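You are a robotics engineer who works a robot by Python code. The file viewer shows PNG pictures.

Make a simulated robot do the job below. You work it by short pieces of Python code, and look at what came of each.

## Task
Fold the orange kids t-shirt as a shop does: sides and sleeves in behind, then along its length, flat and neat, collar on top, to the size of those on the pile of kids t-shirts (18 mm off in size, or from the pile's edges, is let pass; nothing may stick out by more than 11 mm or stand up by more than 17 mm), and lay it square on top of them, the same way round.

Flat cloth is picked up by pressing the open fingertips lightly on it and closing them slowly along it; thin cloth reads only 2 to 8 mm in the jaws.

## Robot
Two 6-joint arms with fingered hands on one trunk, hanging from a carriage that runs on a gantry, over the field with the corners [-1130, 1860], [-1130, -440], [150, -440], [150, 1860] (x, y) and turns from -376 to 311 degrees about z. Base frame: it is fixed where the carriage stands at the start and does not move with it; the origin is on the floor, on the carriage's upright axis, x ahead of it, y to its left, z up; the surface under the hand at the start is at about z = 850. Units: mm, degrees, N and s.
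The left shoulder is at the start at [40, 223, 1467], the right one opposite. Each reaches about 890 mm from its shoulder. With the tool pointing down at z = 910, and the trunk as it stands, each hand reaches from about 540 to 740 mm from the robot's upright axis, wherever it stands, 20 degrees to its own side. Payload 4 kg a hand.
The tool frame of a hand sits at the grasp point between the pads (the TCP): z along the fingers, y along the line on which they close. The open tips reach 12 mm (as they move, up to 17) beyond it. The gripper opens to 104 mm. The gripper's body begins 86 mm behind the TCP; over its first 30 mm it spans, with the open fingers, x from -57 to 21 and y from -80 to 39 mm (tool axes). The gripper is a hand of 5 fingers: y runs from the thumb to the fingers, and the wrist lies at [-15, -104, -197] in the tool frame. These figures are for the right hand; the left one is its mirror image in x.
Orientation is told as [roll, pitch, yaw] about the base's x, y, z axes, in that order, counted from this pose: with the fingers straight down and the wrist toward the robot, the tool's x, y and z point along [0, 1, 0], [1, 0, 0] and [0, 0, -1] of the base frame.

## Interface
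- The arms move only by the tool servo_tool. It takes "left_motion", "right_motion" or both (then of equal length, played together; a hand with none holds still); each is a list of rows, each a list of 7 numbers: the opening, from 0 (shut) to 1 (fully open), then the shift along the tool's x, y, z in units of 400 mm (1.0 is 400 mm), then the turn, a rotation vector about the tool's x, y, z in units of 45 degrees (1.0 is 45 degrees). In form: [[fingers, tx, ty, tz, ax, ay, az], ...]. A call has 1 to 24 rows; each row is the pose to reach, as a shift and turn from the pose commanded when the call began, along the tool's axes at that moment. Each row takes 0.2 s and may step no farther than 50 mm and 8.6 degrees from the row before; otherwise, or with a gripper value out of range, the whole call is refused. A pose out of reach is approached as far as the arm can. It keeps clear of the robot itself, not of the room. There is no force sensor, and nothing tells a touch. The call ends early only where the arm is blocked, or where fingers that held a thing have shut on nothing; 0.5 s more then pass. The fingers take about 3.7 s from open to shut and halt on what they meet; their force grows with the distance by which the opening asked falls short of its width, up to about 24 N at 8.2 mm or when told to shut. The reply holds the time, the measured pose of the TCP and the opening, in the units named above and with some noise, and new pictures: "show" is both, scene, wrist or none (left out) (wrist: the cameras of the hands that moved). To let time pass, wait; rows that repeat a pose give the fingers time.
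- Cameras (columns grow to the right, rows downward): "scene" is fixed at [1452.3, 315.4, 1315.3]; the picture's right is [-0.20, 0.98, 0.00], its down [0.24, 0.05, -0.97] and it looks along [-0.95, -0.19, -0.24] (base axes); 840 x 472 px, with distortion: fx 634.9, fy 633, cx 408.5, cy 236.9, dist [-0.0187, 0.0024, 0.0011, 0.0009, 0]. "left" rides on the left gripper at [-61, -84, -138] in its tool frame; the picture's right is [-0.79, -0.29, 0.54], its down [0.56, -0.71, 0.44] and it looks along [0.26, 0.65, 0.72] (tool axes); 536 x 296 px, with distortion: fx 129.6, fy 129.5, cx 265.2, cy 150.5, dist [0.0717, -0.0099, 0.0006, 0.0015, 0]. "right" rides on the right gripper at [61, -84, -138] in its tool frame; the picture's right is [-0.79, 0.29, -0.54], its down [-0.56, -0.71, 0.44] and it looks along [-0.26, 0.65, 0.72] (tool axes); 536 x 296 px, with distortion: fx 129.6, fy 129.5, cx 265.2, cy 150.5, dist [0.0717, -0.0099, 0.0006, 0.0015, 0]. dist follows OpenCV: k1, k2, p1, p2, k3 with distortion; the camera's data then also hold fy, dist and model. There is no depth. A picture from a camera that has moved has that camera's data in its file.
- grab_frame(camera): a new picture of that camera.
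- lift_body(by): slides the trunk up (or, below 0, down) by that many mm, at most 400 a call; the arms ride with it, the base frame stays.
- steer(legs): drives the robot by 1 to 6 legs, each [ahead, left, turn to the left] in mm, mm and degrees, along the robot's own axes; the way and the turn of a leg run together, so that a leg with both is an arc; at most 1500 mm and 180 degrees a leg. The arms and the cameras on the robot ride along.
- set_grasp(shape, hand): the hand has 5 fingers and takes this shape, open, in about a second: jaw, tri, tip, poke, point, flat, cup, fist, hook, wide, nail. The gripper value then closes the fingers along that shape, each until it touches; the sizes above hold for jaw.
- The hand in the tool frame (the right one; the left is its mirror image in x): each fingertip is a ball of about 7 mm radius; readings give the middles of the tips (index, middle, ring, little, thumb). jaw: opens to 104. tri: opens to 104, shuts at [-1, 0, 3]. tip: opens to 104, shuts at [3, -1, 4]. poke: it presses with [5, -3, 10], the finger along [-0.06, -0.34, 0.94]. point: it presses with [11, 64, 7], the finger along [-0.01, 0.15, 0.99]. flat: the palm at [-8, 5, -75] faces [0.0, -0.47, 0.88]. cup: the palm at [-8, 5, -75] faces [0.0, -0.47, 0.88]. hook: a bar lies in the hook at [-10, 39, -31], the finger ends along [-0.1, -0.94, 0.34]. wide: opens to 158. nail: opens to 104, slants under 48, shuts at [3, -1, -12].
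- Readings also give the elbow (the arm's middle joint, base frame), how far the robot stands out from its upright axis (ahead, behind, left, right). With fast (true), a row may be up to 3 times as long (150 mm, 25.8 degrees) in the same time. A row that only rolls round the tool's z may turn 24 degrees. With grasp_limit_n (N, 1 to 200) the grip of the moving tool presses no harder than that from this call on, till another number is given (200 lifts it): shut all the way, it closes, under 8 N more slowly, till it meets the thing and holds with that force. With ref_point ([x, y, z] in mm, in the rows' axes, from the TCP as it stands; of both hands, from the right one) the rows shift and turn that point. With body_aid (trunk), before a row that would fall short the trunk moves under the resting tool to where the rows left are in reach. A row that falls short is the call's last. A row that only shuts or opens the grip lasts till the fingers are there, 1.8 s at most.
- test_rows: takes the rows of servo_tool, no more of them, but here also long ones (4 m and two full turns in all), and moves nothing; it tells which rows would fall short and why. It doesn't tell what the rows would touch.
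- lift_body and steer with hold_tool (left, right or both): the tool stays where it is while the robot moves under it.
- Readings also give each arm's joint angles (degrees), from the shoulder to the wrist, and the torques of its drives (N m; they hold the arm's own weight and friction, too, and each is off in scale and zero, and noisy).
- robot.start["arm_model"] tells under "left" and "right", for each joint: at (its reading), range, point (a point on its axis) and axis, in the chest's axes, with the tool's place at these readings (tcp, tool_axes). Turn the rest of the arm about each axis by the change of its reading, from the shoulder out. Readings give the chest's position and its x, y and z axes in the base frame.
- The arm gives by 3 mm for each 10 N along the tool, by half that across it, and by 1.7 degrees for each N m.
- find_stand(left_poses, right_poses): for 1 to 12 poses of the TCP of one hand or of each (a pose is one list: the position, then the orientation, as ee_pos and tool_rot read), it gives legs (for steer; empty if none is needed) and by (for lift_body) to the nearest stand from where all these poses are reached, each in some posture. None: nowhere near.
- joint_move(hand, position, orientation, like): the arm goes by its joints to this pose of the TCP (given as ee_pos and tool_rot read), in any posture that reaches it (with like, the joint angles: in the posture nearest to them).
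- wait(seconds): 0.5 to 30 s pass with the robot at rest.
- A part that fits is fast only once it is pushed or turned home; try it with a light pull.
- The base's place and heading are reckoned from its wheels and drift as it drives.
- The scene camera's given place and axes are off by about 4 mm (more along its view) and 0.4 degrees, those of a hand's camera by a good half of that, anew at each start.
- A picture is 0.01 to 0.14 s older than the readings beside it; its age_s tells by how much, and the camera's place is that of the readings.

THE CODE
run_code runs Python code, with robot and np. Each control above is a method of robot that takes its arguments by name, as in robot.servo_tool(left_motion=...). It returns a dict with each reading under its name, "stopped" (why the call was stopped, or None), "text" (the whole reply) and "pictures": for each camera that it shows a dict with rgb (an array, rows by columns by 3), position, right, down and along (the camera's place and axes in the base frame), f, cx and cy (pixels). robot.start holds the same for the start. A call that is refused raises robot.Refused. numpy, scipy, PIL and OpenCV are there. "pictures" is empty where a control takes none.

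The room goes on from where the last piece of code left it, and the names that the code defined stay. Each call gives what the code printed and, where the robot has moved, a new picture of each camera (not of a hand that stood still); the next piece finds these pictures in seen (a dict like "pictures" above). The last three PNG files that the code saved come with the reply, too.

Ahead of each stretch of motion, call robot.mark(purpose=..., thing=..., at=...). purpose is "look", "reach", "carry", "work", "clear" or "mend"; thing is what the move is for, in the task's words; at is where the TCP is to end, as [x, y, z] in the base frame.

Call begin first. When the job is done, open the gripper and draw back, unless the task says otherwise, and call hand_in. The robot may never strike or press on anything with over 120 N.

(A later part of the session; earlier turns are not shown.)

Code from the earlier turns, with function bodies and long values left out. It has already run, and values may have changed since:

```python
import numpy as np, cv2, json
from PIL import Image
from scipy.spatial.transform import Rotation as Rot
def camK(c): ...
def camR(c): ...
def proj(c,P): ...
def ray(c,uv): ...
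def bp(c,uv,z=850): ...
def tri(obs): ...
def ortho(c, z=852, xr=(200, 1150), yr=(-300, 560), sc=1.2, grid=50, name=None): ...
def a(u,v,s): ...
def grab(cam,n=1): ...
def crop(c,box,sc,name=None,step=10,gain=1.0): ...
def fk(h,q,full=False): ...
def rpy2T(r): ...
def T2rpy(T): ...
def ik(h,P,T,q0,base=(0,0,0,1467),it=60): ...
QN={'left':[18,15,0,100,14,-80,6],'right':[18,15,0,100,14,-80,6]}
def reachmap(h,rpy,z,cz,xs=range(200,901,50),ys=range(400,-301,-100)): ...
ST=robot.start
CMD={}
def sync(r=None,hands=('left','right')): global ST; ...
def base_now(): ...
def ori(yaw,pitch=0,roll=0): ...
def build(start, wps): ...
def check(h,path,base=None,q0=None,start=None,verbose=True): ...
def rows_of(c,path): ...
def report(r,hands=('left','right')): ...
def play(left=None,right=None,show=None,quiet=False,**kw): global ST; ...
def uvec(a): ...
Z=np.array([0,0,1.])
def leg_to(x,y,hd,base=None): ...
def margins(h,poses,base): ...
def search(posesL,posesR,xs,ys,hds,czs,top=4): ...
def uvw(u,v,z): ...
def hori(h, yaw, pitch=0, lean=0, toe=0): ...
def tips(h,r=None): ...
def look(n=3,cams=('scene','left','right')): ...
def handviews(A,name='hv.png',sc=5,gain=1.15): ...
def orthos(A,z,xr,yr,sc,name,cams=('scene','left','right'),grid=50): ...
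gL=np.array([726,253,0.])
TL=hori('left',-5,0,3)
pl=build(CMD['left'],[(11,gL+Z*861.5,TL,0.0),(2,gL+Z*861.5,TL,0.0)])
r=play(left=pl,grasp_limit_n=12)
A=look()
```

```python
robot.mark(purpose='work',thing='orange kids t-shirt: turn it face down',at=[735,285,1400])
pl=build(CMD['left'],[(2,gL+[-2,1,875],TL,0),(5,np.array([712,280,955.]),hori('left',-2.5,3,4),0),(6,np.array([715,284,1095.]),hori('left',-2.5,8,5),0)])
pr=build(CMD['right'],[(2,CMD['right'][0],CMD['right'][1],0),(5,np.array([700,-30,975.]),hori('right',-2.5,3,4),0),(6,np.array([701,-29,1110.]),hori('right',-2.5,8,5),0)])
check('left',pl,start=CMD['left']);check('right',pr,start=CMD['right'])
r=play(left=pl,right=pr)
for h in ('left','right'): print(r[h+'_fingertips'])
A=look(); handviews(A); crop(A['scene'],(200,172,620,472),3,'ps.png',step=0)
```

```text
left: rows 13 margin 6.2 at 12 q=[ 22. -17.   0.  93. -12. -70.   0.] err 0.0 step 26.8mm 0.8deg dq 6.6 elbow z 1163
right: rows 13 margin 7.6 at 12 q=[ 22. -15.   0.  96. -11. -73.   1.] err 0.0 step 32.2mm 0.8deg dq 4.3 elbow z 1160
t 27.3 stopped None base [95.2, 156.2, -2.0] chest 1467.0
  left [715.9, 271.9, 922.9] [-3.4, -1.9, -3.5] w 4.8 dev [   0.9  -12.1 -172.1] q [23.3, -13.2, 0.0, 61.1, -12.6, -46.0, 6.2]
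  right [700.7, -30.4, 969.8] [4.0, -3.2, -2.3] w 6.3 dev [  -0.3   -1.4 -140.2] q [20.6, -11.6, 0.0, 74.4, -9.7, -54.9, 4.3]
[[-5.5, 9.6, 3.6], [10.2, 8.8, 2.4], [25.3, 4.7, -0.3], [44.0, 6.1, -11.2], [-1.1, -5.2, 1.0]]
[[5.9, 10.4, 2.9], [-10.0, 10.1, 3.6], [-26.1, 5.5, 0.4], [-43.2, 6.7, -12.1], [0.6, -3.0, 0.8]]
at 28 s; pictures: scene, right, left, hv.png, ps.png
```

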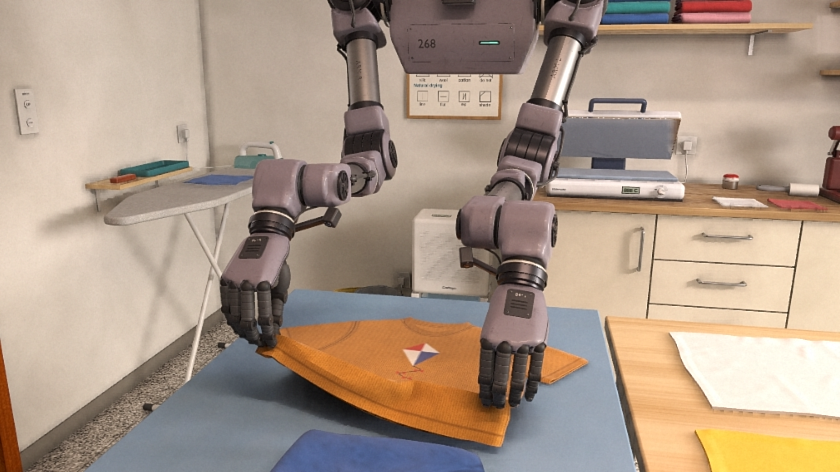

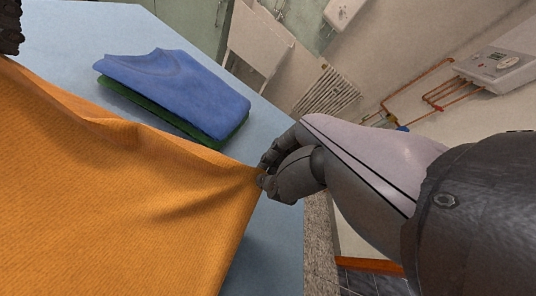

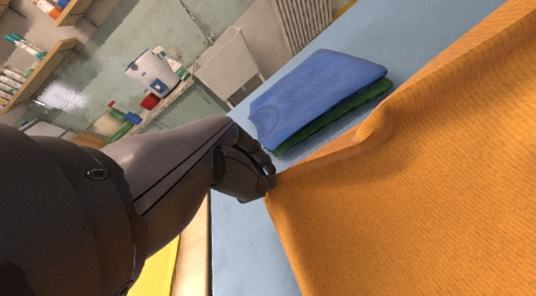

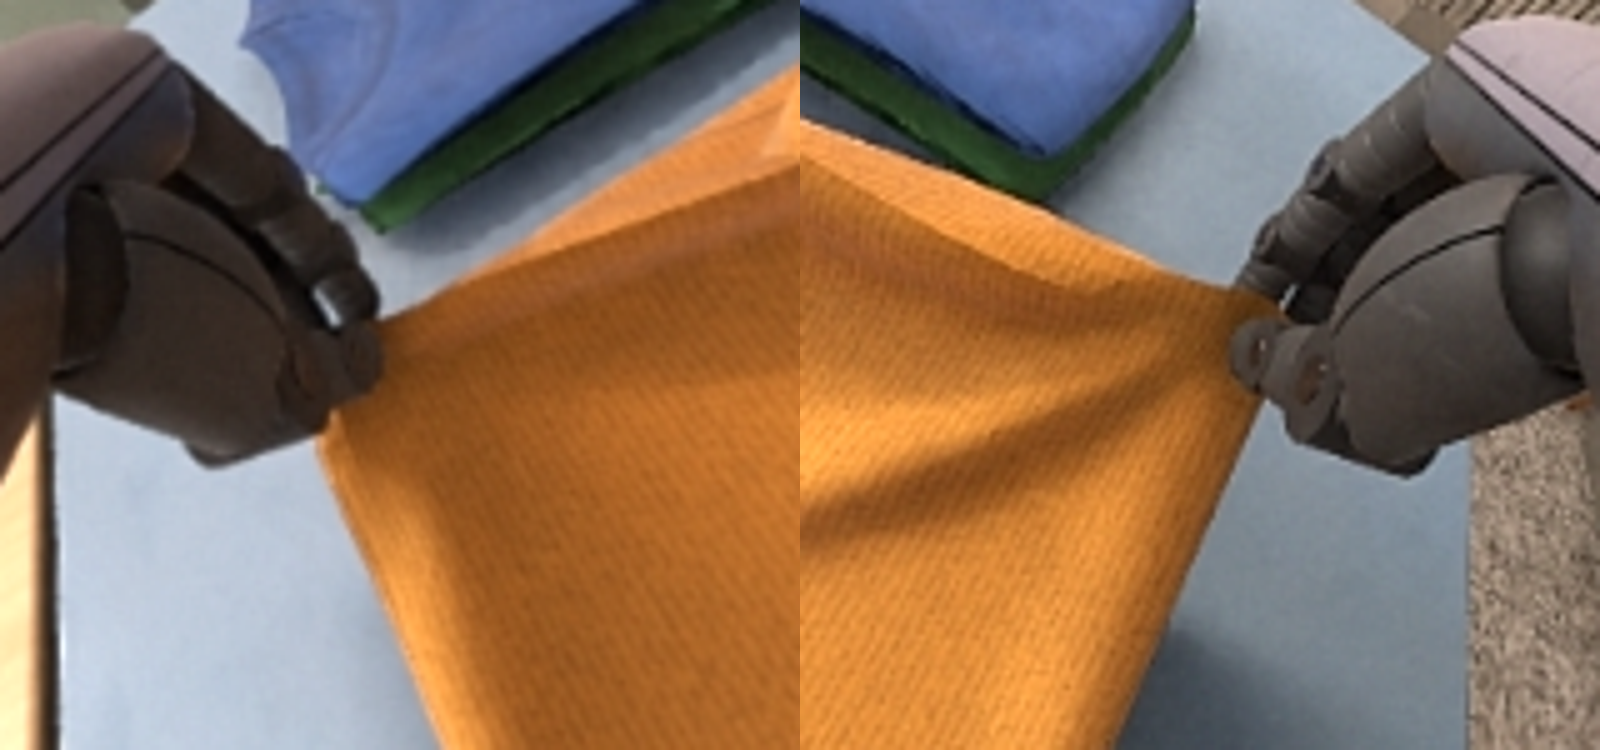

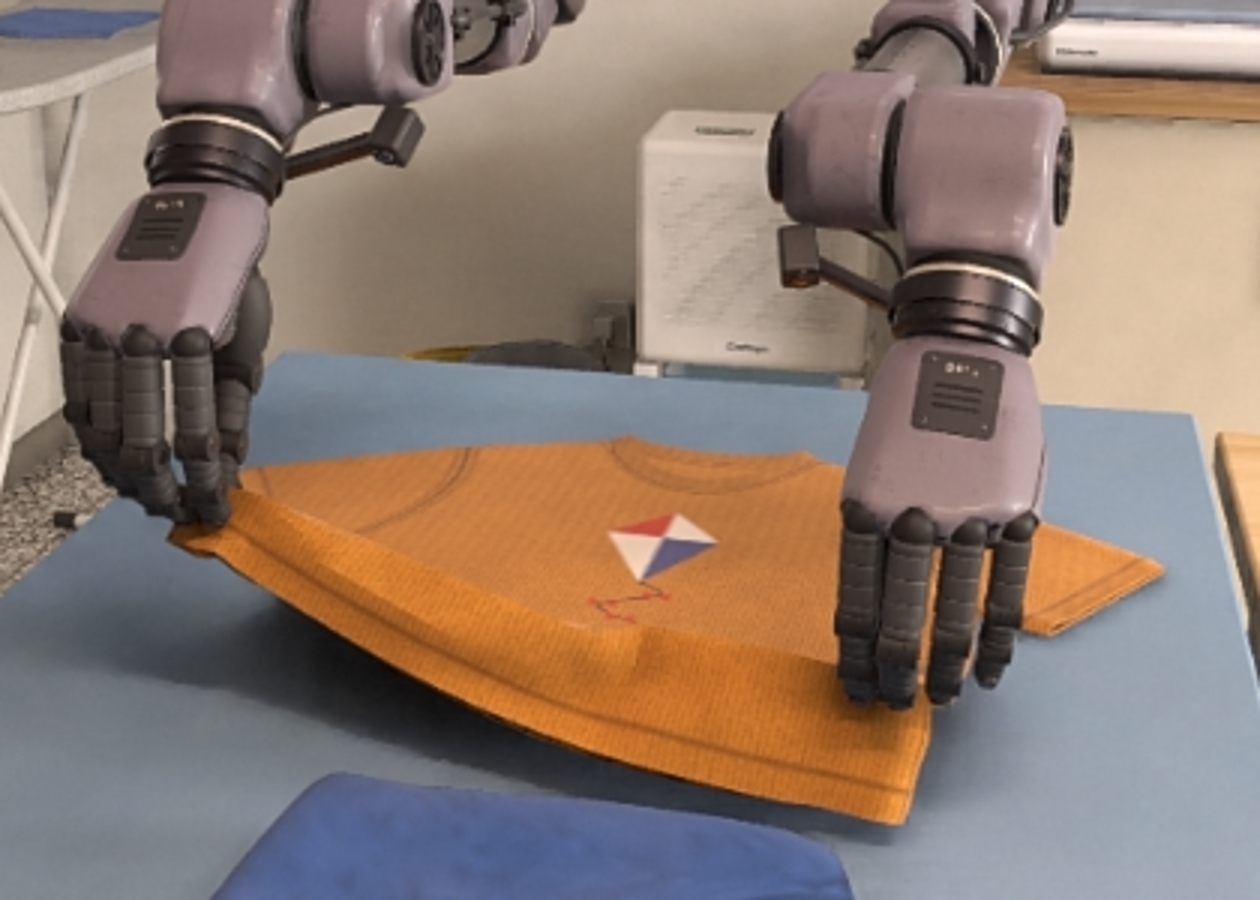

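```python
print(r['text']); print(r.keys())
```

```text
time: 27.3
left_ee_pos: [715.9, 271.9, 922.9]
left_tool_rot: [-3.4, -1.9, -3.5]
left_gripper_width: 4.8
left_shape: jaw
left_fingertips: [[-5.5, 9.6, 3.6], [10.2, 8.8, 2.4], [25.3, 4.7, -0.3], [44.0, 6.1, -11.2], [-1.1, -5.2, 1.0]]
left_joint angles: [23.3, -13.2, 0.0, 61.1, -12.6, -46.0, 6.2]
left_joint torques: [15.54, -2.99, -0.3, 7.8, -0.83, 0.64, -0.09]
left_elbow: [297.0, 294.0, 1171.0]
left hand out of reach, approached as far as the arm can: row 6 (row 6: the arm would meet the robot's body; short by 15.0 mm and 1.0 degrees)
right_ee_pos: [700.7, -30.4, 969.8]
right_tool_rot: [4.0, -3.2, -2.3]
right_gripper_width: 6.3
right_shape: jaw
right_fingertips: [[5.9, 10.4, 2.9], [-10.0, 10.1, 3.6], [-26.1, 5.5, 0.4], [-43.2, 6.7, -12.1], [0.6, -3.0, 0.8]]
right_joint angles: [20.6, -11.6, 0.0, 74.4, -9.7, -54.9, 4.3]
right_joint torques: [17.51, -1.41, -0.51, 6.41, -0.81, 1.26, 0.12]
right_elbow: [273.0, -4.0, 1162.0]
left joints allow a turn about the tool's z of: [70.0, 0.0]
right joints allow a turn about the tool's z of: [0.0, -90.0]
trunk travel left (down, up): [-800.0, 0.0]
robot x, y, heading: [95.2, 156.2, -2.0]
stands out: [670.0, 90.0, 290.0, 290.0]
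chest position: [91.5, 156.4, 1467.0]
chest axes: [[0.9994, -0.0348, 0.0001], [0.0348, 0.9994, 0.0], [-0.0001, 0.0, 1.0]]
dict_keys(['stopped', 'text', 'time', 'left_ee_pos', 'left_tool_rot', 'left_gripper_width', 'left_shape', 'left_fingertips', 'left_joint angles', 'left_joint torques', 'left_elbow', 'left hand out of reach, approached as far as the arm can', 'right_ee_pos', 'right_tool_rot', 'right_gripper_width', 'right_shape', 'right_fingertips', 'right_joint angles', 'right_joint torques', 'right_elbow', "left joints allow a turn about the tool's z of", "right joints allow a turn about the tool's z of", 'trunk travel left (down, up)', 'robot x, y, heading', 'stands out', 'chest position', 'chest axes', 'pictures'])
at 28 s; pictures: none, as the robot has not moved
```

```python
sync(r)
def base_now():
    c=ST['chest position']; ax=ST['chest axes'][0]
    return (c[0],c[1],float(np.degrees(np.arctan2(ax[1],ax[0]))),c[2])
def fkw(h,q,base=None):
    b=base or base_now(); Rb=Rot.from_euler('z',b[2],degrees=True).as_matrix(); P,T=fk(h,q)
    return Rb@P+[b[0],b[1],b[3]],Rb@T
def test(h,path):
    return robot.test_rows(**{h+'_motion':rows_of(CMD[h],path)})
path=[fkw('left',[10,j2,0,90,0,-60,0])+(0,) for j2 in np.arange(0,-23,-2)]
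t=test('left',path); print(t.keys()); print(t['text'])
```

```text
dict_keys(['stopped', 'text', 'left hand would fall short', 'left fingertips at the last pose, as now bent (base frame)', 'pictures'])
left hand would fall short: row 7, 8, 9, 10, 11, 12 (row 7: the arm would meet the robot's body; short by 6.0 mm and 1.0 degrees; the last pose is in reach with the trunk moved by -150.0 mm; with body_aid the robot looks for a place from which the rows are in reach)
left fingertips at the last pose, as now bent (base frame): [[651.0, 179.0, 989.0], [652.0, 194.0, 984.0], [648.0, 210.0, 981.0], [652.0, 231.0, 985.0], [637.0, 186.0, 989.0]]
at 28 s; pictures: scene
```

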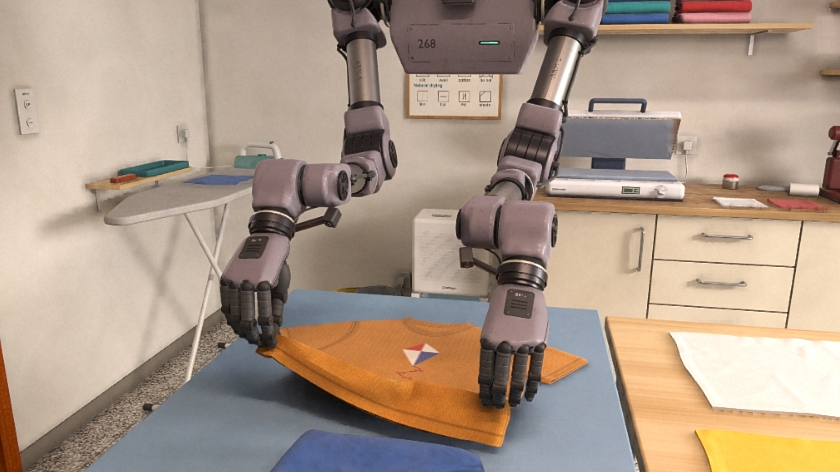

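```python
import re
lim={}
for j1 in (-50,-40,-30,-20,-10,0,10,15,20,25,30,35,40,50):
    j2s=np.arange(0,-23,-1.0)
    path=[fkw('left',[j1,j2,0,95,10,-60,0])+(0,) for j2 in j2s]
    t=test('left',path); msg=t.get('left hand would fall short')
    if msg:
        k=int(re.search(r'row (\d+)',msg).group(1)); lim[j1]=j2s[k-1]+1
        print(j1,lim[j1],msg[msg.find('('):][:90])
    else: lim[j1]=-23; print(j1,'free')
```

```text
-50 1.0 (row 1: the arm would meet the robot's body; short by 742.0 mm and 55.0 degrees; no clear 
-40 1.0 (row 1: the arm would meet the robot's body; short by 627.0 mm and 44.0 degrees; the last 
-30 1.0 (row 1: the arm would meet the robot's body; short by 509.0 mm and 34.0 degrees; the last 
-20 1.0 (row 1: the arm would meet the robot's body; short by 388.0 mm and 25.0 degrees; the last 
-10 1.0 (row 1: the arm would meet the robot's body; short by 269.0 mm and 15.0 degrees; the last 
0 1.0 (row 1: the arm would meet the robot's body; short by 165.0 mm and 8.0 degrees; the last p
10 -11.0 (row 13: the arm would meet the robot's body; short by 5.0 mm and 0.0 degrees; the last po
15 -11.0 (row 13: the arm would meet the robot's body; short by 7.0 mm and 1.0 degrees; the last po
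20 -12.0 (row 14: the arm would meet the robot's body; short by 8.0 mm and 1.0 degrees; the last po
25 -14.0 (row 16: the arm would meet the robot's body; short by 10.0 mm and 1.0 degrees; the last p
30 -16.0 (row 18: the arm would meet the robot's body; short by 11.0 mm and 1.0 degrees; the last p
35 -18.0 (row 20: the arm would meet the robot's body; short by 12.0 mm and 1.0 degrees; the last p
40 -19.0 (row 21: the arm would meet the robot's body; short by 6.0 mm and 1.0 degrees; the last po
50 1.0 (row 1: the arm would meet the robot's body; short by 539.0 mm and 45.0 degrees; another p
at 28 s; pictures: scene
```

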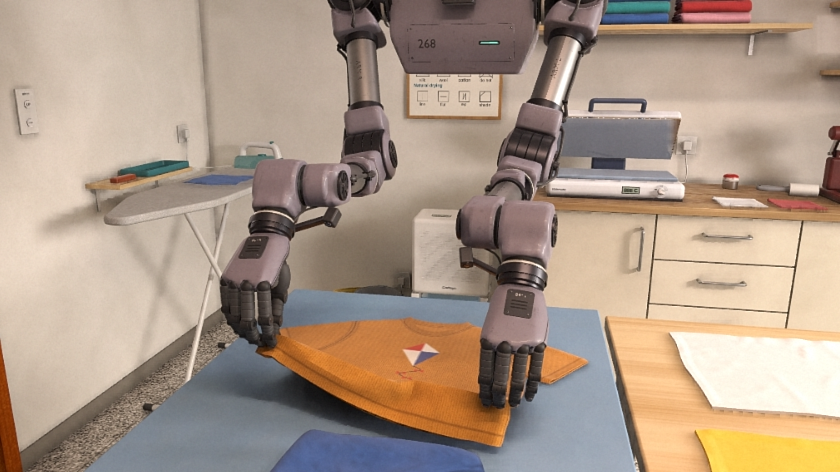

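```python
for j1,j4 in ((-50,120),(-40,120),(-30,110),(-20,100),(-10,95),(0,95),(5,95),(45,80),(50,80),(60,70)):
    j2s=np.arange(-2,-23,-1.0)
    path=[fkw('left',[23,5,0,65,0,-50,0])+(0,),fkw('left',[j1,6,0,j4,10,-60,0])+(0,)]+[fkw('left',[j1,j2,0,j4,10,-60,0])+(0,) for j2 in j2s]
    t=test('left',path); msg=t.get('left hand would fall short')
    if msg:
        k=int(re.search(r'row (\d+)',msg).group(1)); lim[j1]=j2s[max(k-3,0)]+1
        print(j1,lim[j1],msg[msg.find('('):][:90])
    else: lim[j1]=-23; print(j1,'free')
```

```text
-50 -10.0 (row 12: the arm would meet the robot's body; short by 7.0 mm and 1.0 degrees; another pos
-40 -9.0 (row 11: the arm would meet the robot's body; short by 4.0 mm and 1.0 degrees; another pos
-30 -10.0 (row 12: the arm would meet the robot's body; short by 5.0 mm and 1.0 degrees; the last po
-20 -11.0 (row 13: the arm would meet the robot's body; short by 8.0 mm and 1.0 degrees; the last po
-10 -11.0 (row 13: the arm would meet the robot's body; short by 5.0 mm and 1.0 degrees; the last po
0 -11.0 (row 13: the arm would meet the robot's body; short by 4.0 mm and 0.0 degrees; the last po
5 -11.0 (row 13: the arm would meet the robot's body; short by 4.0 mm and 0.0 degrees; the last po
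45 -21.0 (row 23: the arm would meet the robot's body; short by 11.0 mm and 1.0 degrees; another po
50 free
60 free
at 28 s; pictures: scene
```

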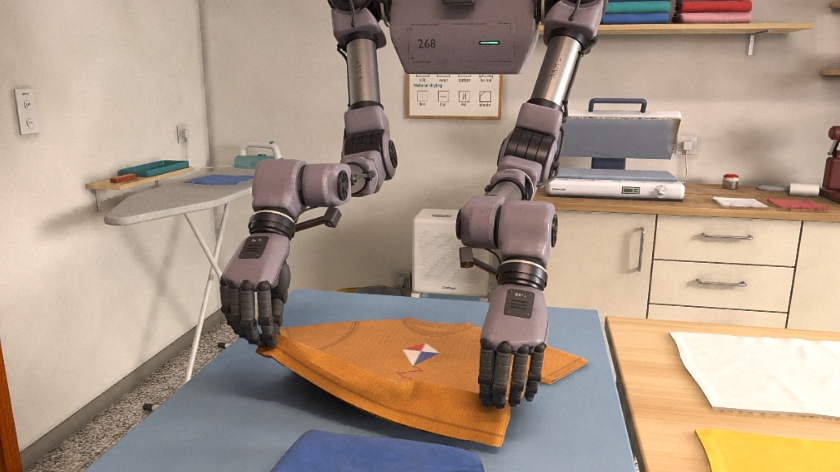

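```python
def j2min(j1): return np.interp(j1,[-60,-40,-20,15,20,25,30,35,40,45,50],[-9,-9,-11,-11,-12,-13.8,-15.8,-17.7,-19.3,-21,-23])
_ik=ik
def ik(h,P,T,q0,base=(0,0,0,1467),it=60):
    q,e,mg=_ik(h,P,T,q0,base,it); return q,e,min(mg,q[1]-j2min(q[0]))
def latmin(f,z,cz,pitch,lean,toe):
    q=QN['left']; last=None
    for y in range(300,-50,-10):
        q,e,mg=ik('left',[f,y,z],hori('left',0,pitch,lean,toe),q,(0,0,0,cz))
        if e<1 and mg>=0.7: last=y
        elif last is not None: break
    return last
fs=list(range(250,901,50))
print('f'.ljust(34),' '.join(f'{f:4d}' for f in fs))
for z,cz,pitch,lean,toe in [(865,1467,0,0,0),(865,1467,0,10,0),(865,1467,0,10,15),(865,1467,0,10,35),(865,1467,0,20,15),(865,1467,0,30,15),(865,1467,25,10,15),(865,1467,25,20,15),(865,1350,0,10,15),(865,1250,0,10,15),(865,1250,0,10,35),(1000,1467,0,10,15),(1100,1467,0,10,15),(1100,1467,25,10,15),(1250,1467,15,10,15),(1250,1467,35,10,15),(1380,1467,25,10,15),(1380,1467,45,10,15)]:
    print(str((z,cz,pitch,lean,toe)).ljust(34),' '.join(f'{v:4d}' if v is not None else '   .' for v in [latmin(f,z,cz,pitch,lean,toe) for f in fs]))
```

```text
f                                   250  300  350  400  450  500  550  600  650  700  750  800  850  900
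(865, 1467, 0, 0, 0)                240  230  220  210  210  200  190  150  110    .    .    .    .    .
(865, 1467, 0, 10, 0)               200  190  190  180  170  160  150  120  270    .    .    .    .    .
(865, 1467, 0, 10, 15)              170  170  160  150  140  130  120   70    .    .    .    .    .    .
(865, 1467, 0, 10, 35)              140  130  130  120  110  100   70  240    .    .    .    .    .    .
(865, 1467, 0, 20, 15)              130  130  120  110  110  100   80    0    .    .    .    .    .    .
(865, 1467, 0, 30, 15)               90   90   80   80   70   60   30  150    .    .    .    .    .    .
(865, 1467, 25, 10, 15)             120  120  120  110  110  100   90   80  210    .    .    .    .    .
(865, 1467, 25, 20, 15)              80   80   70   70   70   60   50  270    .    .    .    .    .    .
(865, 1350, 0, 10, 15)              190  190  180  170  170  160  150  120   60    0    .    .    .    .
(865, 1250, 0, 10, 15)                .  270  190  180  180  170  160  130   80   10  250    .    .    .
(865, 1250, 0, 10, 35)                .  270  160  150  140  140  110   70   20  -40    .    .    .    .
(1000, 1467, 0, 10, 15)             190  190  180  180  170  160  150  120   70  -30    .    .    .    .
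(1100, 1467, 0, 10, 15)               .  250  260  190  180  170  160  130   80   10  280    .    .    .
(1100, 1467, 25, 10, 15)            230  260  290  170  160  160  150  140  120   80   20  250    .    .
(1250, 1467, 15, 10, 15)              .    .    .    .  270  170  150  130  100   60    0  -40    .    .
(1250, 1467, 35, 10, 15)              .    .    .  170  150  160  160  140  120   90   40  -20  260    .
(1380, 1467, 25, 10, 15)              .    .    .    .    .  190  140  110   80   50   20  -30  200    .
(1380, 1467, 45, 10, 15)              .    .    .    .    .  150  150  130  110   80   40  -10  -40    .
at 28 s; pictures: none, as the robot has not moved
```

```python
def play(left=None,right=None,show=None,quiet=False,**kw):
    global ST
    paths={h:p for h,p in (('left',left),('right',right)) if p is not None}
    n=len(next(iter(paths.values()))); nch=int(np.ceil(n/24)); sz=int(np.ceil(n/nch))
    for i in range(0,n,sz):
        args={h+'_motion':rows_of(CMD[h],p[i:i+sz]) for h,p in paths.items()}
        if show and i+sz>=n: args['show']=show
        r=robot.servo_tool(**args,**kw); ST=r
        for h,p in paths.items(): CMD[h]=list(p[i:i+sz][-1])
        short=[k for k in r if 'out of reach' in k]
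        if r['stopped'] or short:
            print('STOPPED',r['stopped'],[(k,r[k]) for k in short]); sync(r,tuple(paths)); break
    if not quiet: report(r,tuple(paths))
    return r
def pre(left=None,right=None):
    ok=True
    for h,p in (('left',left),('right',right)):
        if p is not None: check(h,p,start=CMD[h])
    n=len(left if left is not None else right); idx=np.unique(np.linspace(0,n-1,min(n,24)).round().astype(int))
    t=robot.test_rows(**{h+'_motion':rows_of(CMD[h],[p[i] for i in idx]) for h,p in (('left',left),('right',right)) if p is not None})
    for k in t:
        if 'short' in k: print(k,t[k]); ok=False
    return ok
hd=-2.0; eb=uvec(hd); vb=uvec(hd+90); ob=np.array([91.5,156.4,0])
def rel(f,l,z): return ob+f*eb+l*vb+Z*z
pl=build(CMD['left'],[(4,rel(628,153,985),hori('left',hd,4,7,4),0),(6,rel(632,156,1150),hori('left',hd,12,8,5),0),(9,rel(640,156,1367),hori('left',hd,28,8,5),0)])
pr=build(CMD['right'],[(4,rel(624,-158,1008),hori('right',hd,4,7,4),0),(6,rel(632,-156,1168),hori('right',hd,12,8,5),0),(9,rel(640,-156,1385),hori('right',hd,28,8,5),0)])
if pre(pl,pr):
    r=play(left=pl,right=pr)
    A=look(); handviews(A); crop(A['scene'],(150,0,650,472),2,'ps.png',step=0)
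```

```text
left: rows 19 margin 0.7 at 0 q=[ 23. -12.   0.  64. -10. -48.   4.] err 0.0 step 30.2mm 1.8deg dq 4.5 elbow z 1167
right: rows 19 margin 1.0 at 0 q=[ 21. -11.   0.  75.  -8. -56.   3.] err 0.0 step 30.9mm 1.8deg dq 3.8 elbow z 1163
t 31.7 stopped None base [95.2, 156.2, -2.0] chest 1466.9
  left [735.3, 292.0, 1367.3] [-8.2, -28.2, -6.9] w 4.1 dev [-1.3  2.   0.3] q [41.7, -15.1, 0.0, 111.5, -2.8, -88.5, -3.0]
  right [726.7, -21.1, 1385.3] [8.2, -27.8, 2.7] w 5.9 dev [1.  0.7 0.3] q [44.7, -15.5, 0.0, 110.3, -3.8, -90.5, -2.4]
at 34 s; pictures: scene, right, left, hv.png, ps.png
```

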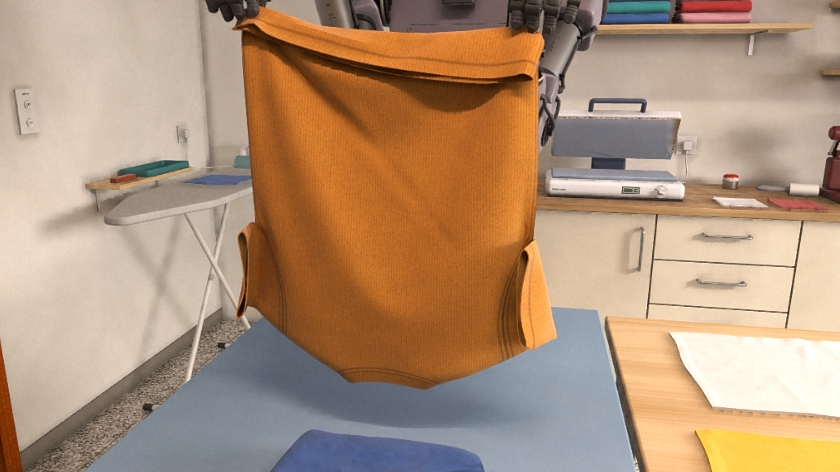

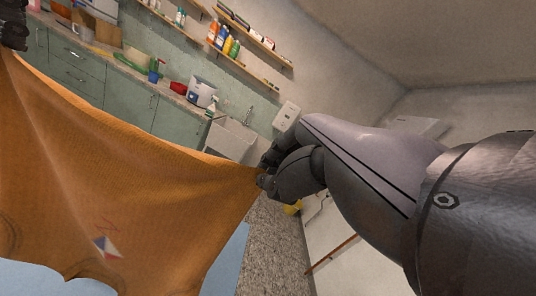

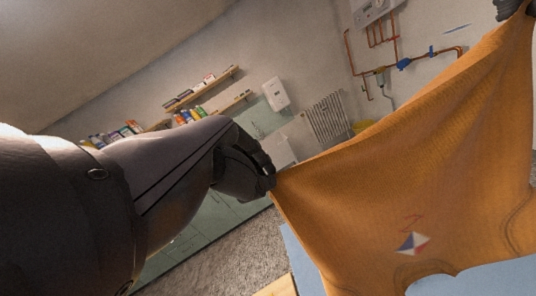

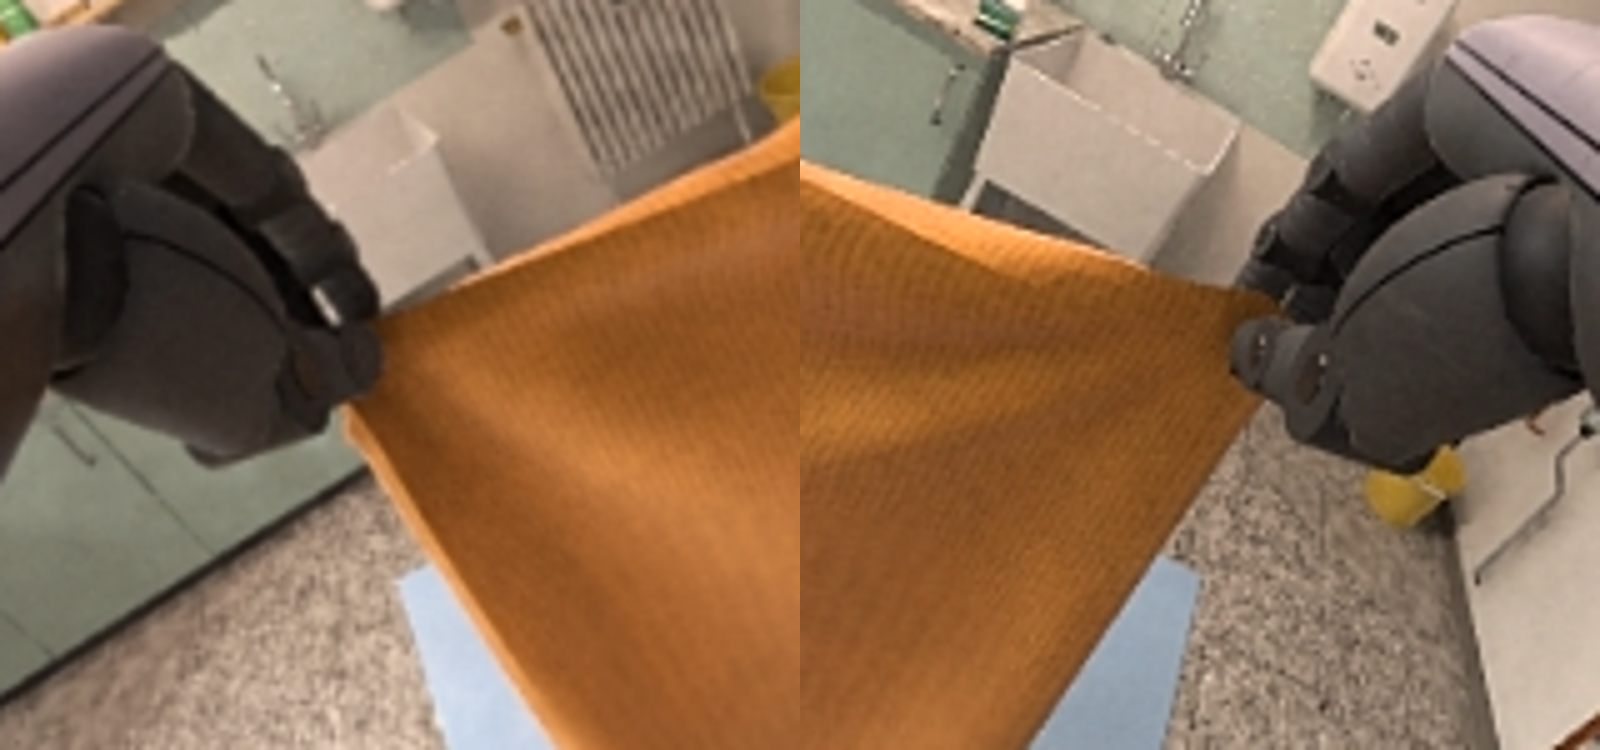

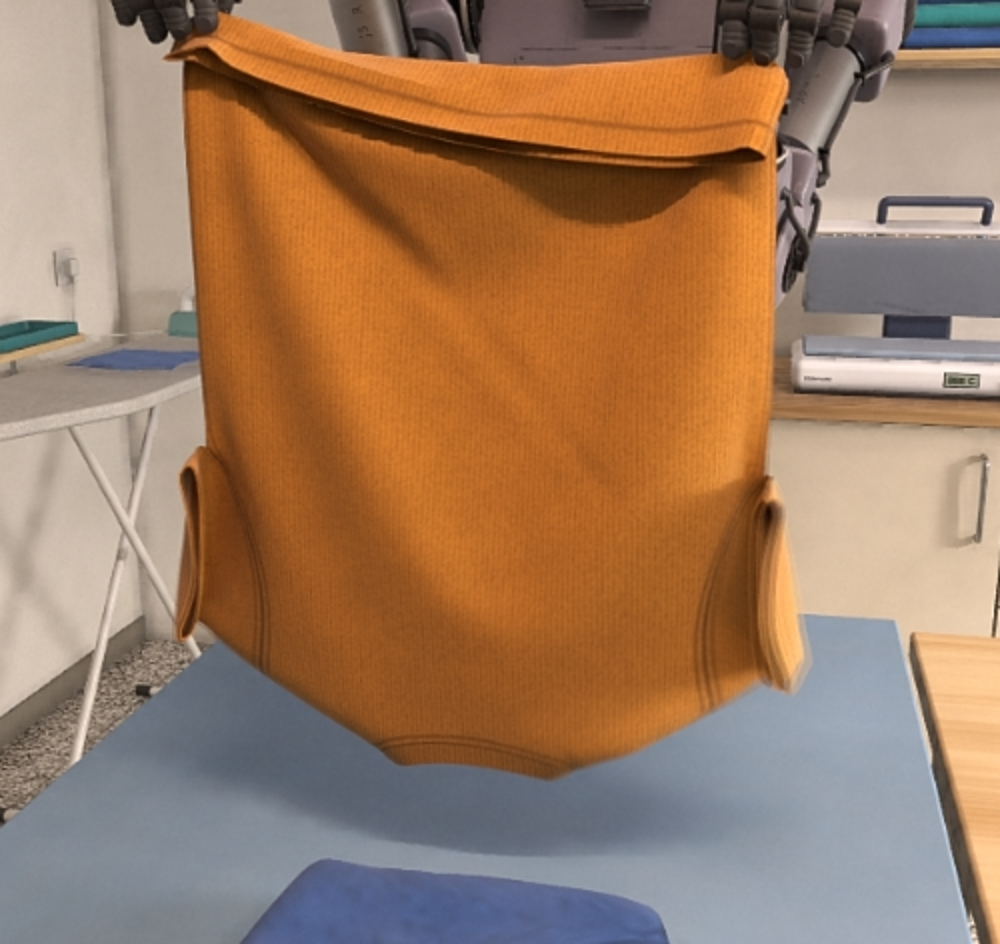

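```python
al=-40.; H=np.array([281,303,0.]); eu=uvec(al); ev=uvec(al+90)
stand=H-282*eu-5*ev
robot.mark(purpose='work',thing='orange kids t-shirt: lay it face down',at=list(map(float,uvw(48,-160,880))))
r=robot.steer(legs=[leg_to(stand[0],stand[1],al)]); sync(r); report(r); print(base_now())
def toUV(p): p=np.array(p,float)-H; return np.array([p@eu,p@ev,p[2]])
print(toUV(CMD['left'][0]),toUV(CMD['right'][0]))
pl=build(CMD['left'],[(9,uvw(520,151,1325),hori('left',al,35,8,5),0)])
pr=build(CMD['right'],[(9,uvw(520,-162,1343),hori('right',al,35,8,5),0)])
pl2=build(pl[-1],[(3,uvw(490,151,1295),hori('left',al,33,8,5),0),(4,uvw(420,151,1250),hori('left',al,28,8,5),0),(4,uvw(338,151,1175),hori('left',al,22,10,8),0),(7,uvw(205,151,1035),hori('left',al,20,14,10),0),(8,uvw(72,151,885),hori('left',al,22,14,10),0)])
pr2=build(pr[-1],[(3,uvw(490,-162,1313),hori('right',al,33,8,5),0),(4,uvw(418,-162,1266),hori('right',al,28,8,5),0),(4,uvw(333,-162,1188),hori('right',al,22,10,8),0),(7,uvw(194,-162,1042),hori('right',al,20,14,10),0),(8,uvw(54,-162,885),hori('right',al,22,14,10),0)])
if pre(pl+pl2,pr+pr2):
    r=play(left=pl,right=pr)
A=look(1); crop(A['scene'],(150,0,650,472),2,'ps.png',step=0)
```

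```text
t 35.9 stopped None base [62.4, 487.4, -40.8] chest 1467.0
  left [651.8, 187.8, 1366.6] [-8.3, -28.2, -45.8] w 4.1 dev [0. 0. 0.] q [41.7, -15.0, 0.0, 111.5, -2.7, -88.4, -3.0]
  right [448.7, -50.5, 1384.9] [8.3, -27.8, -36.1] w 5.9 dev [0. 0. 0.] q [44.6, -15.5, 0.0, 110.3, -3.7, -90.4, -2.4]
(65.0, 486.1, -40.81941999969412, 1467.0)
[ 358.09841214  150.09732582 1366.6       ] [ 355.69107314 -163.0012285  1384.9       ]
left: rows 35 margin -0.2 at 21 q=[ 12. -11.   0. 112.   8. -69.  -8.] err 0.0 step 29.2mm 1.8deg dq 5.6 elbow z 1126
right: rows 35 margin -0.0 at 21 q=[ 13. -11.   0. 114.   9. -71.  -9.] err 0.0 step 30.3mm 1.8deg dq 5.7 elbow z 1125
left hand would fall short row 15, 16, 17, 18, 19, 20, 21, 22, 23, 24 (row 15: the arm would meet the robot's body; short by 30.0 mm and 1.0 degrees; another posture of the arm reaches the last pose; with body_aid the robot looks for a place from which the rows are in reach)
at 38 s; pictures: scene, right, left, ps.png
```

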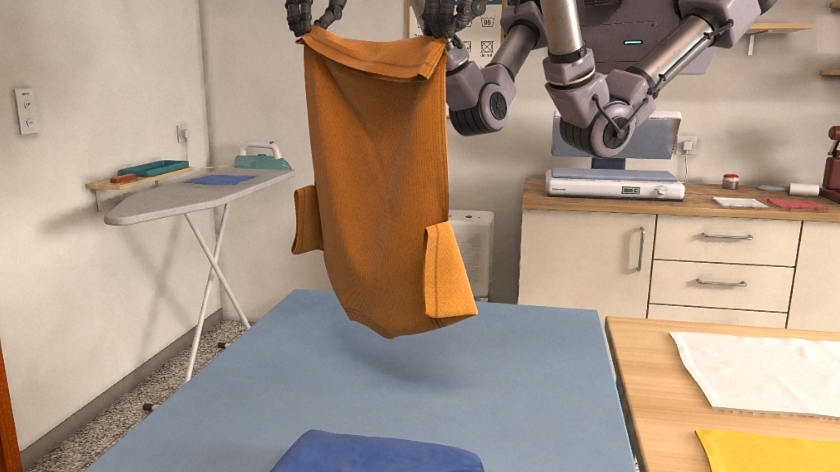

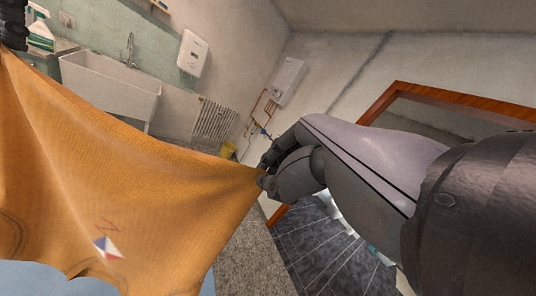

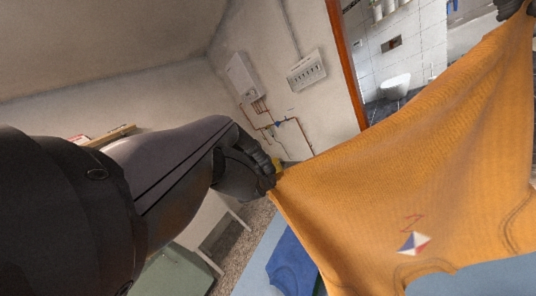

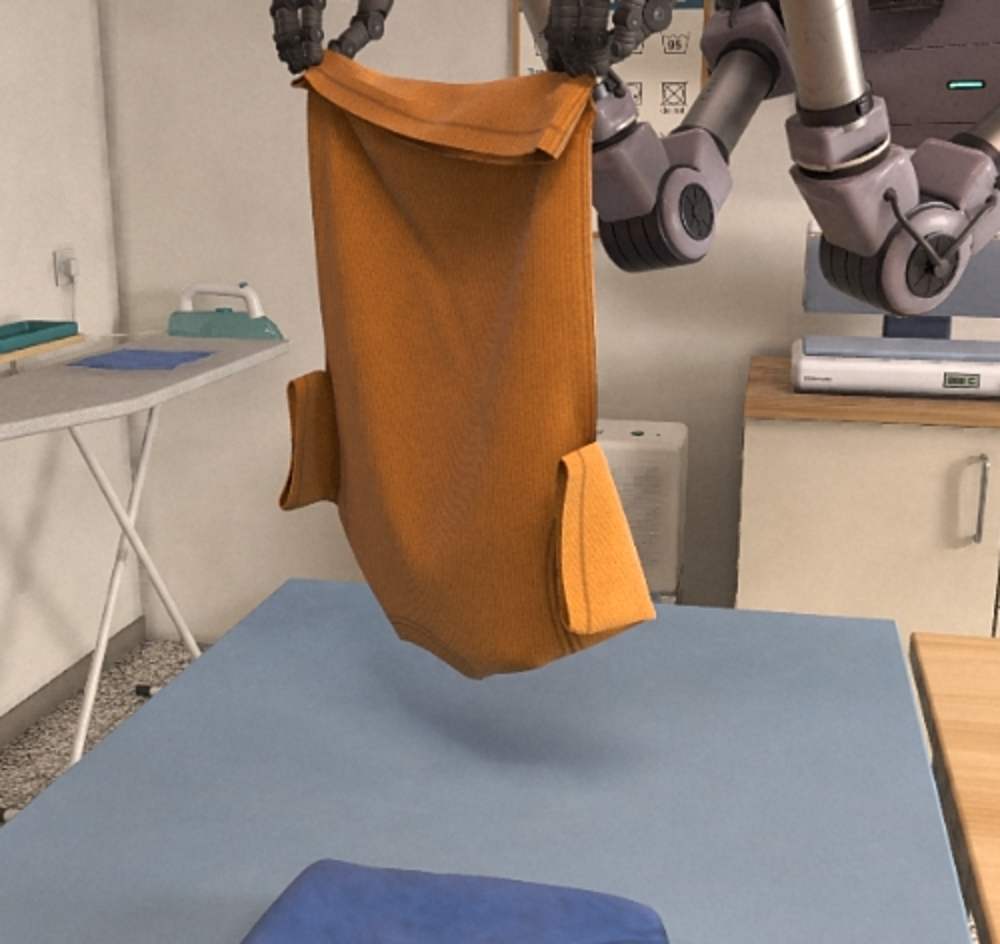

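```python
def both(wps):
    # wps: rows,(uL,vL,zL),(uR,vR,zR),pitch,lean,toe,grip,yaw
    L_=[(w[0],uvw(*w[1]),hori('left',w[7],w[3],w[4],w[5]),w[6]) for w in wps]
    R_=[(w[0],uvw(*w[2]),hori('right',w[7],w[3],w[4],w[5]),w[6]) for w in wps]
    return build(CMD['left'],L_),build(CMD['right'],R_)
pl,pr=both([(9,(515,151,1328),(515,-163,1346),35,8,5,0,al),
(4,(490,151,1295),(490,-163,1313),33,8,6,0,al),
(4,(420,151,1250),(418,-163,1266),28,11,9,0,al),
(4,(338,151,1175),(333,-163,1188),24,15,12,0,al),
(7,(205,151,1035),(194,-163,1042),24,16,13,0,al),
(8,(76,151,895),(58,-163,895),22,13,10,0,al)])
if pre(pl,pr):
    r=play(left=pl,right=pr)
    A=look(); handviews(A); crop(A['scene'],(150,200,650,472),3,'ps.png',step=0)
    orthos(A,856,(130,830),(-230,480),0.85,'o.png')
```

```text
left: rows 36 margin 4.1 at 35 q=[-28.  -6.   0. 109.  37. -30. -37.] err 0.0 step 32.2mm 1.8deg dq 6.4 elbow z 1123
right: rows 36 margin 6.0 at 35 q=[-29.  -4.   0. 110.  41. -31. -39.] err 0.0 step 32.6mm 1.8deg dq 6.5 elbow z 1122
t 49.6 stopped None base [68.1, 488.1, -40.7] chest 1467.0
  left [436.0, 370.7, 895.3] [-13.0, -21.9, -50.0] w 3.0 dev [-0.3  0.9  0.3] q [-27.7, -6.1, 0.0, 109.1, 37.1, -30.2, -36.5]
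  right [221.5, 140.1, 894.7] [12.8, -22.0, -29.8] w 5.9 dev [ 0.8 -0.8 -0.3] q [-29.2, -4.0, 0.0, 110.1, 40.7, -30.6, -38.8]
at 50 s; pictures: scene, right, left, hv.png, ps.png, o.png
```

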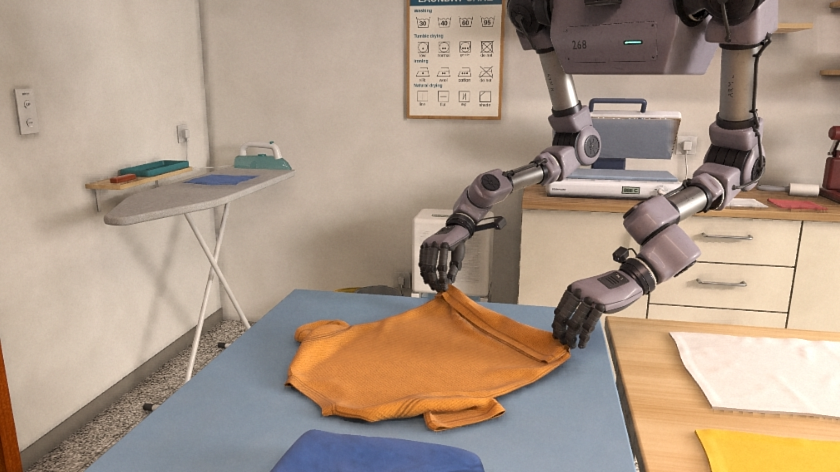

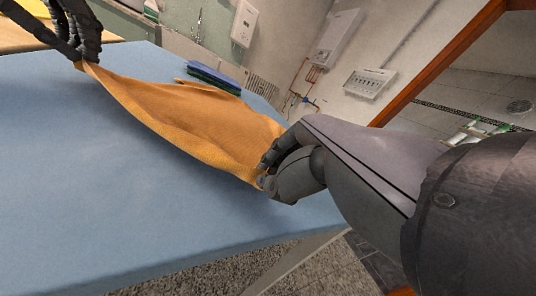

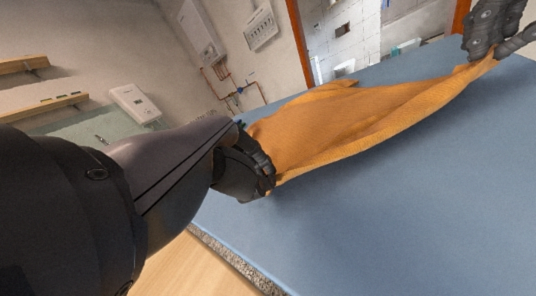

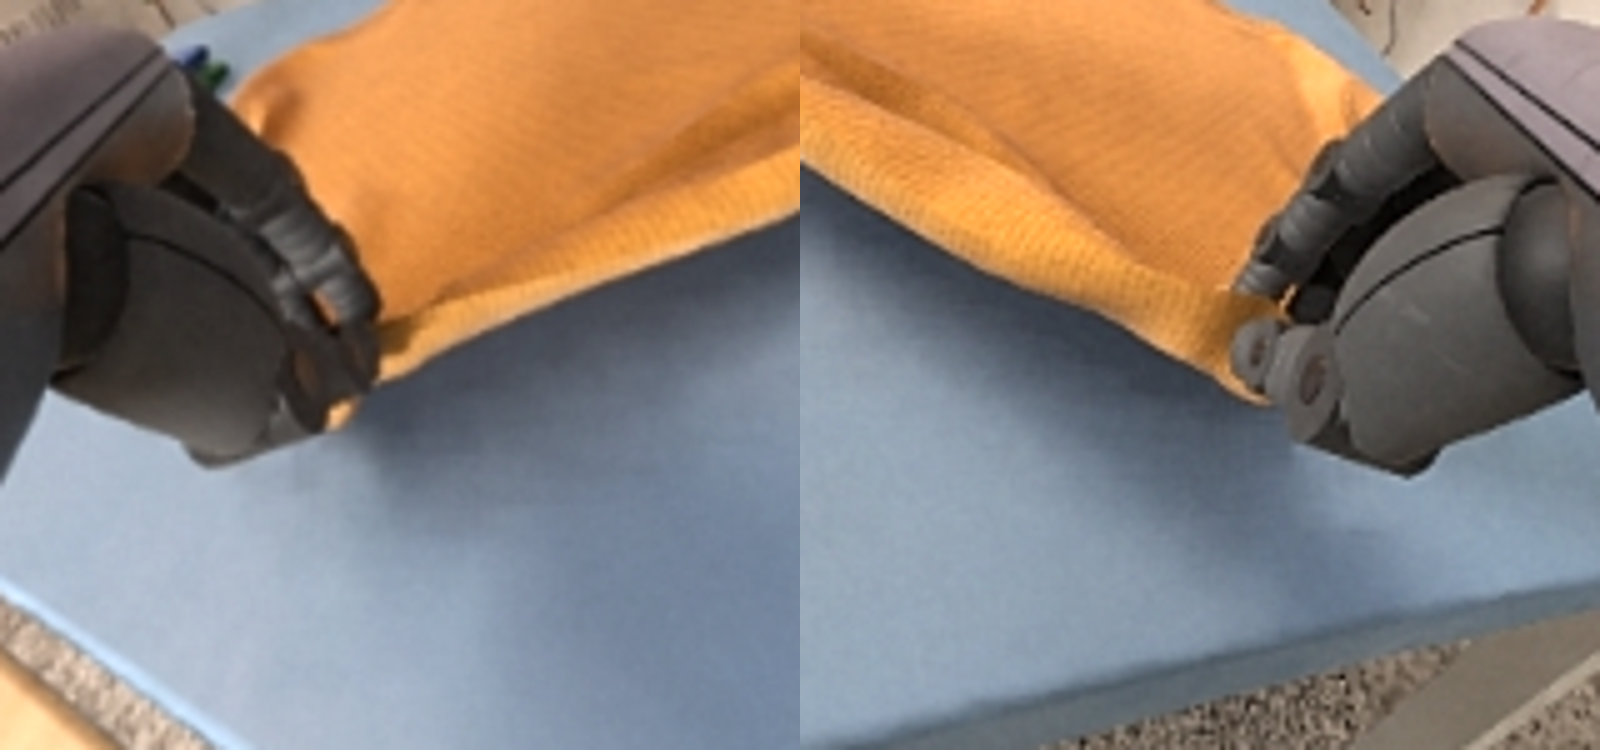

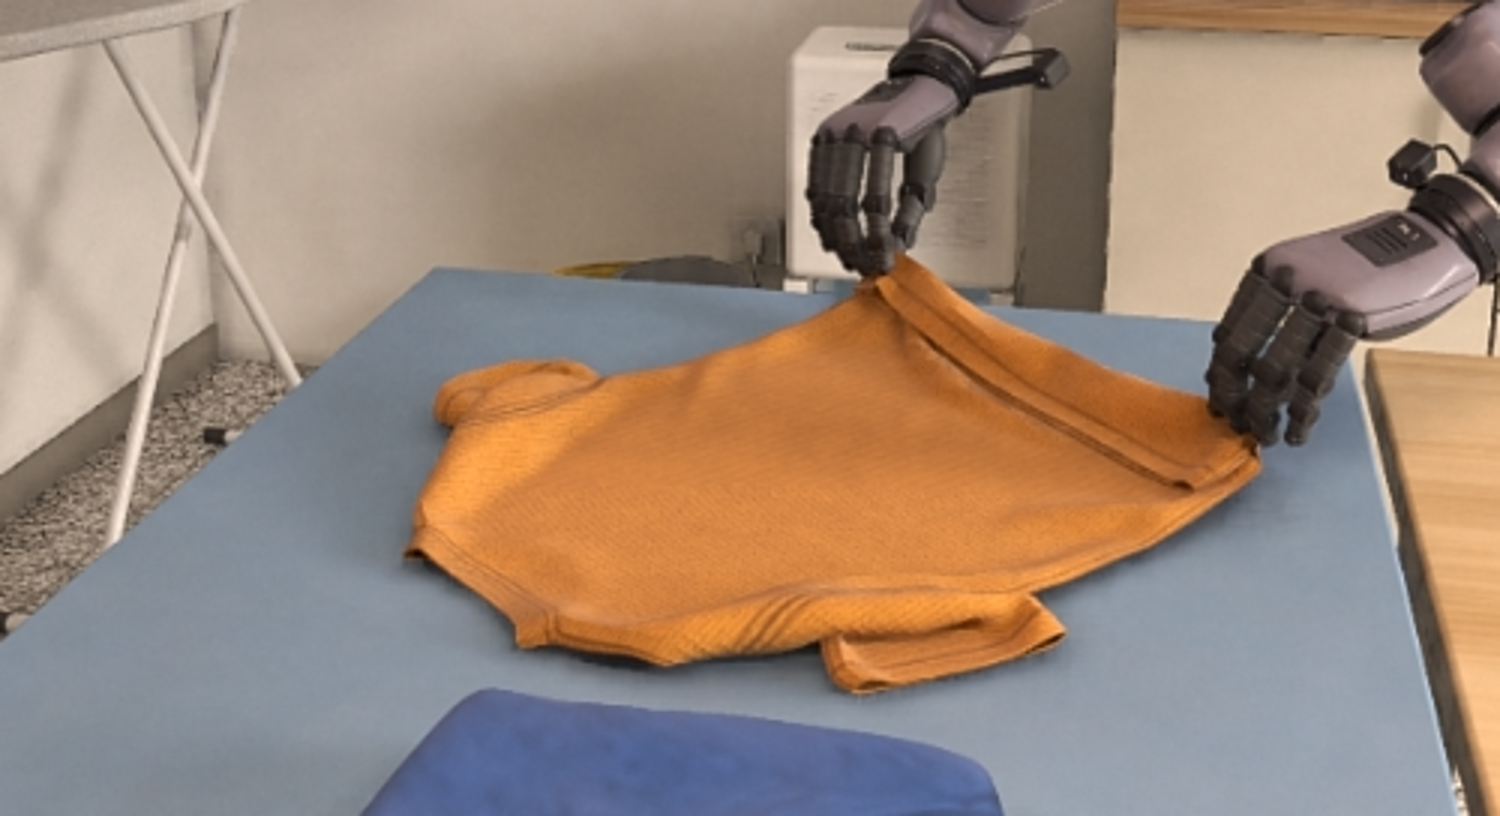

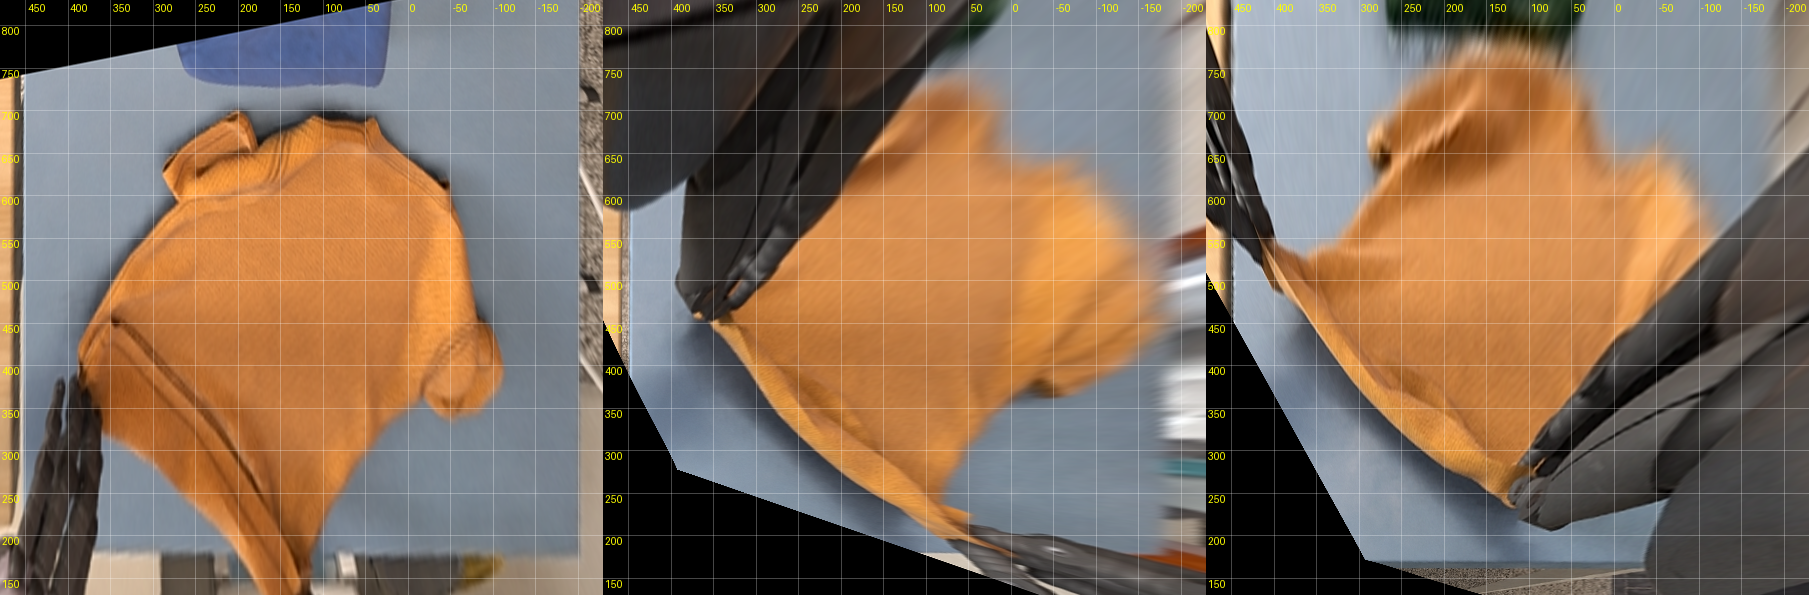

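```python
robot.mark(purpose='clear',thing='orange kids t-shirt, hem',at=list(map(float,uvw(80,170,1010))))
pl,pr=both([(3,(68,151,880),(50,-163,880),15,11,10,0,al),
(6,(62,151,882),(44,-163,882),12,11,10,0.38,al),
(3,(62,156,915),(44,-168,915),8,12,12,0.45,al),
(5,(105,185,1030),(95,-195,1030),0,12,12,0.45,al)])
if pre(pl,pr):
    r=play(left=pl,right=pr)
    A=look(); crop(A['scene'],(250,270,620,450),5,'ps.png',step=0)
    orthos(A,856,(130,830),(-230,480),0.85,'o.png')
```

```text
left: rows 17 margin 0.2 at 8 q=[-26. -10.   0. 109.  21. -38. -26.] err 0.0 step 33.0mm 2.4deg dq 7.8 elbow z 1126
right: rows 17 margin 1.9 at 8 q=[-28.  -8.   0. 110.  24. -39. -28.] err 0.0 step 34.0mm 2.4deg dq 7.8 elbow z 1125
t 54.2 stopped None base [68.1, 488.1, -40.7] chest 1467.0
  left [480.0, 377.9, 1030.3] [-12.1, 0.1, -52.0] w 46.2 dev [-0.4  0.7  0.3] q [-11.7, -6.1, 0.0, 128.7, 12.2, -82.8, -8.0]
  right [228.8, 92.5, 1029.1] [11.8, -0.1, -28.1] w 45.9 dev [ 0.4 -0.1 -0.9] q [-12.3, -5.0, 0.0, 129.1, 13.7, -82.7, -8.9]
at 54 s; pictures: scene, right, left, ps.png, o.png
```

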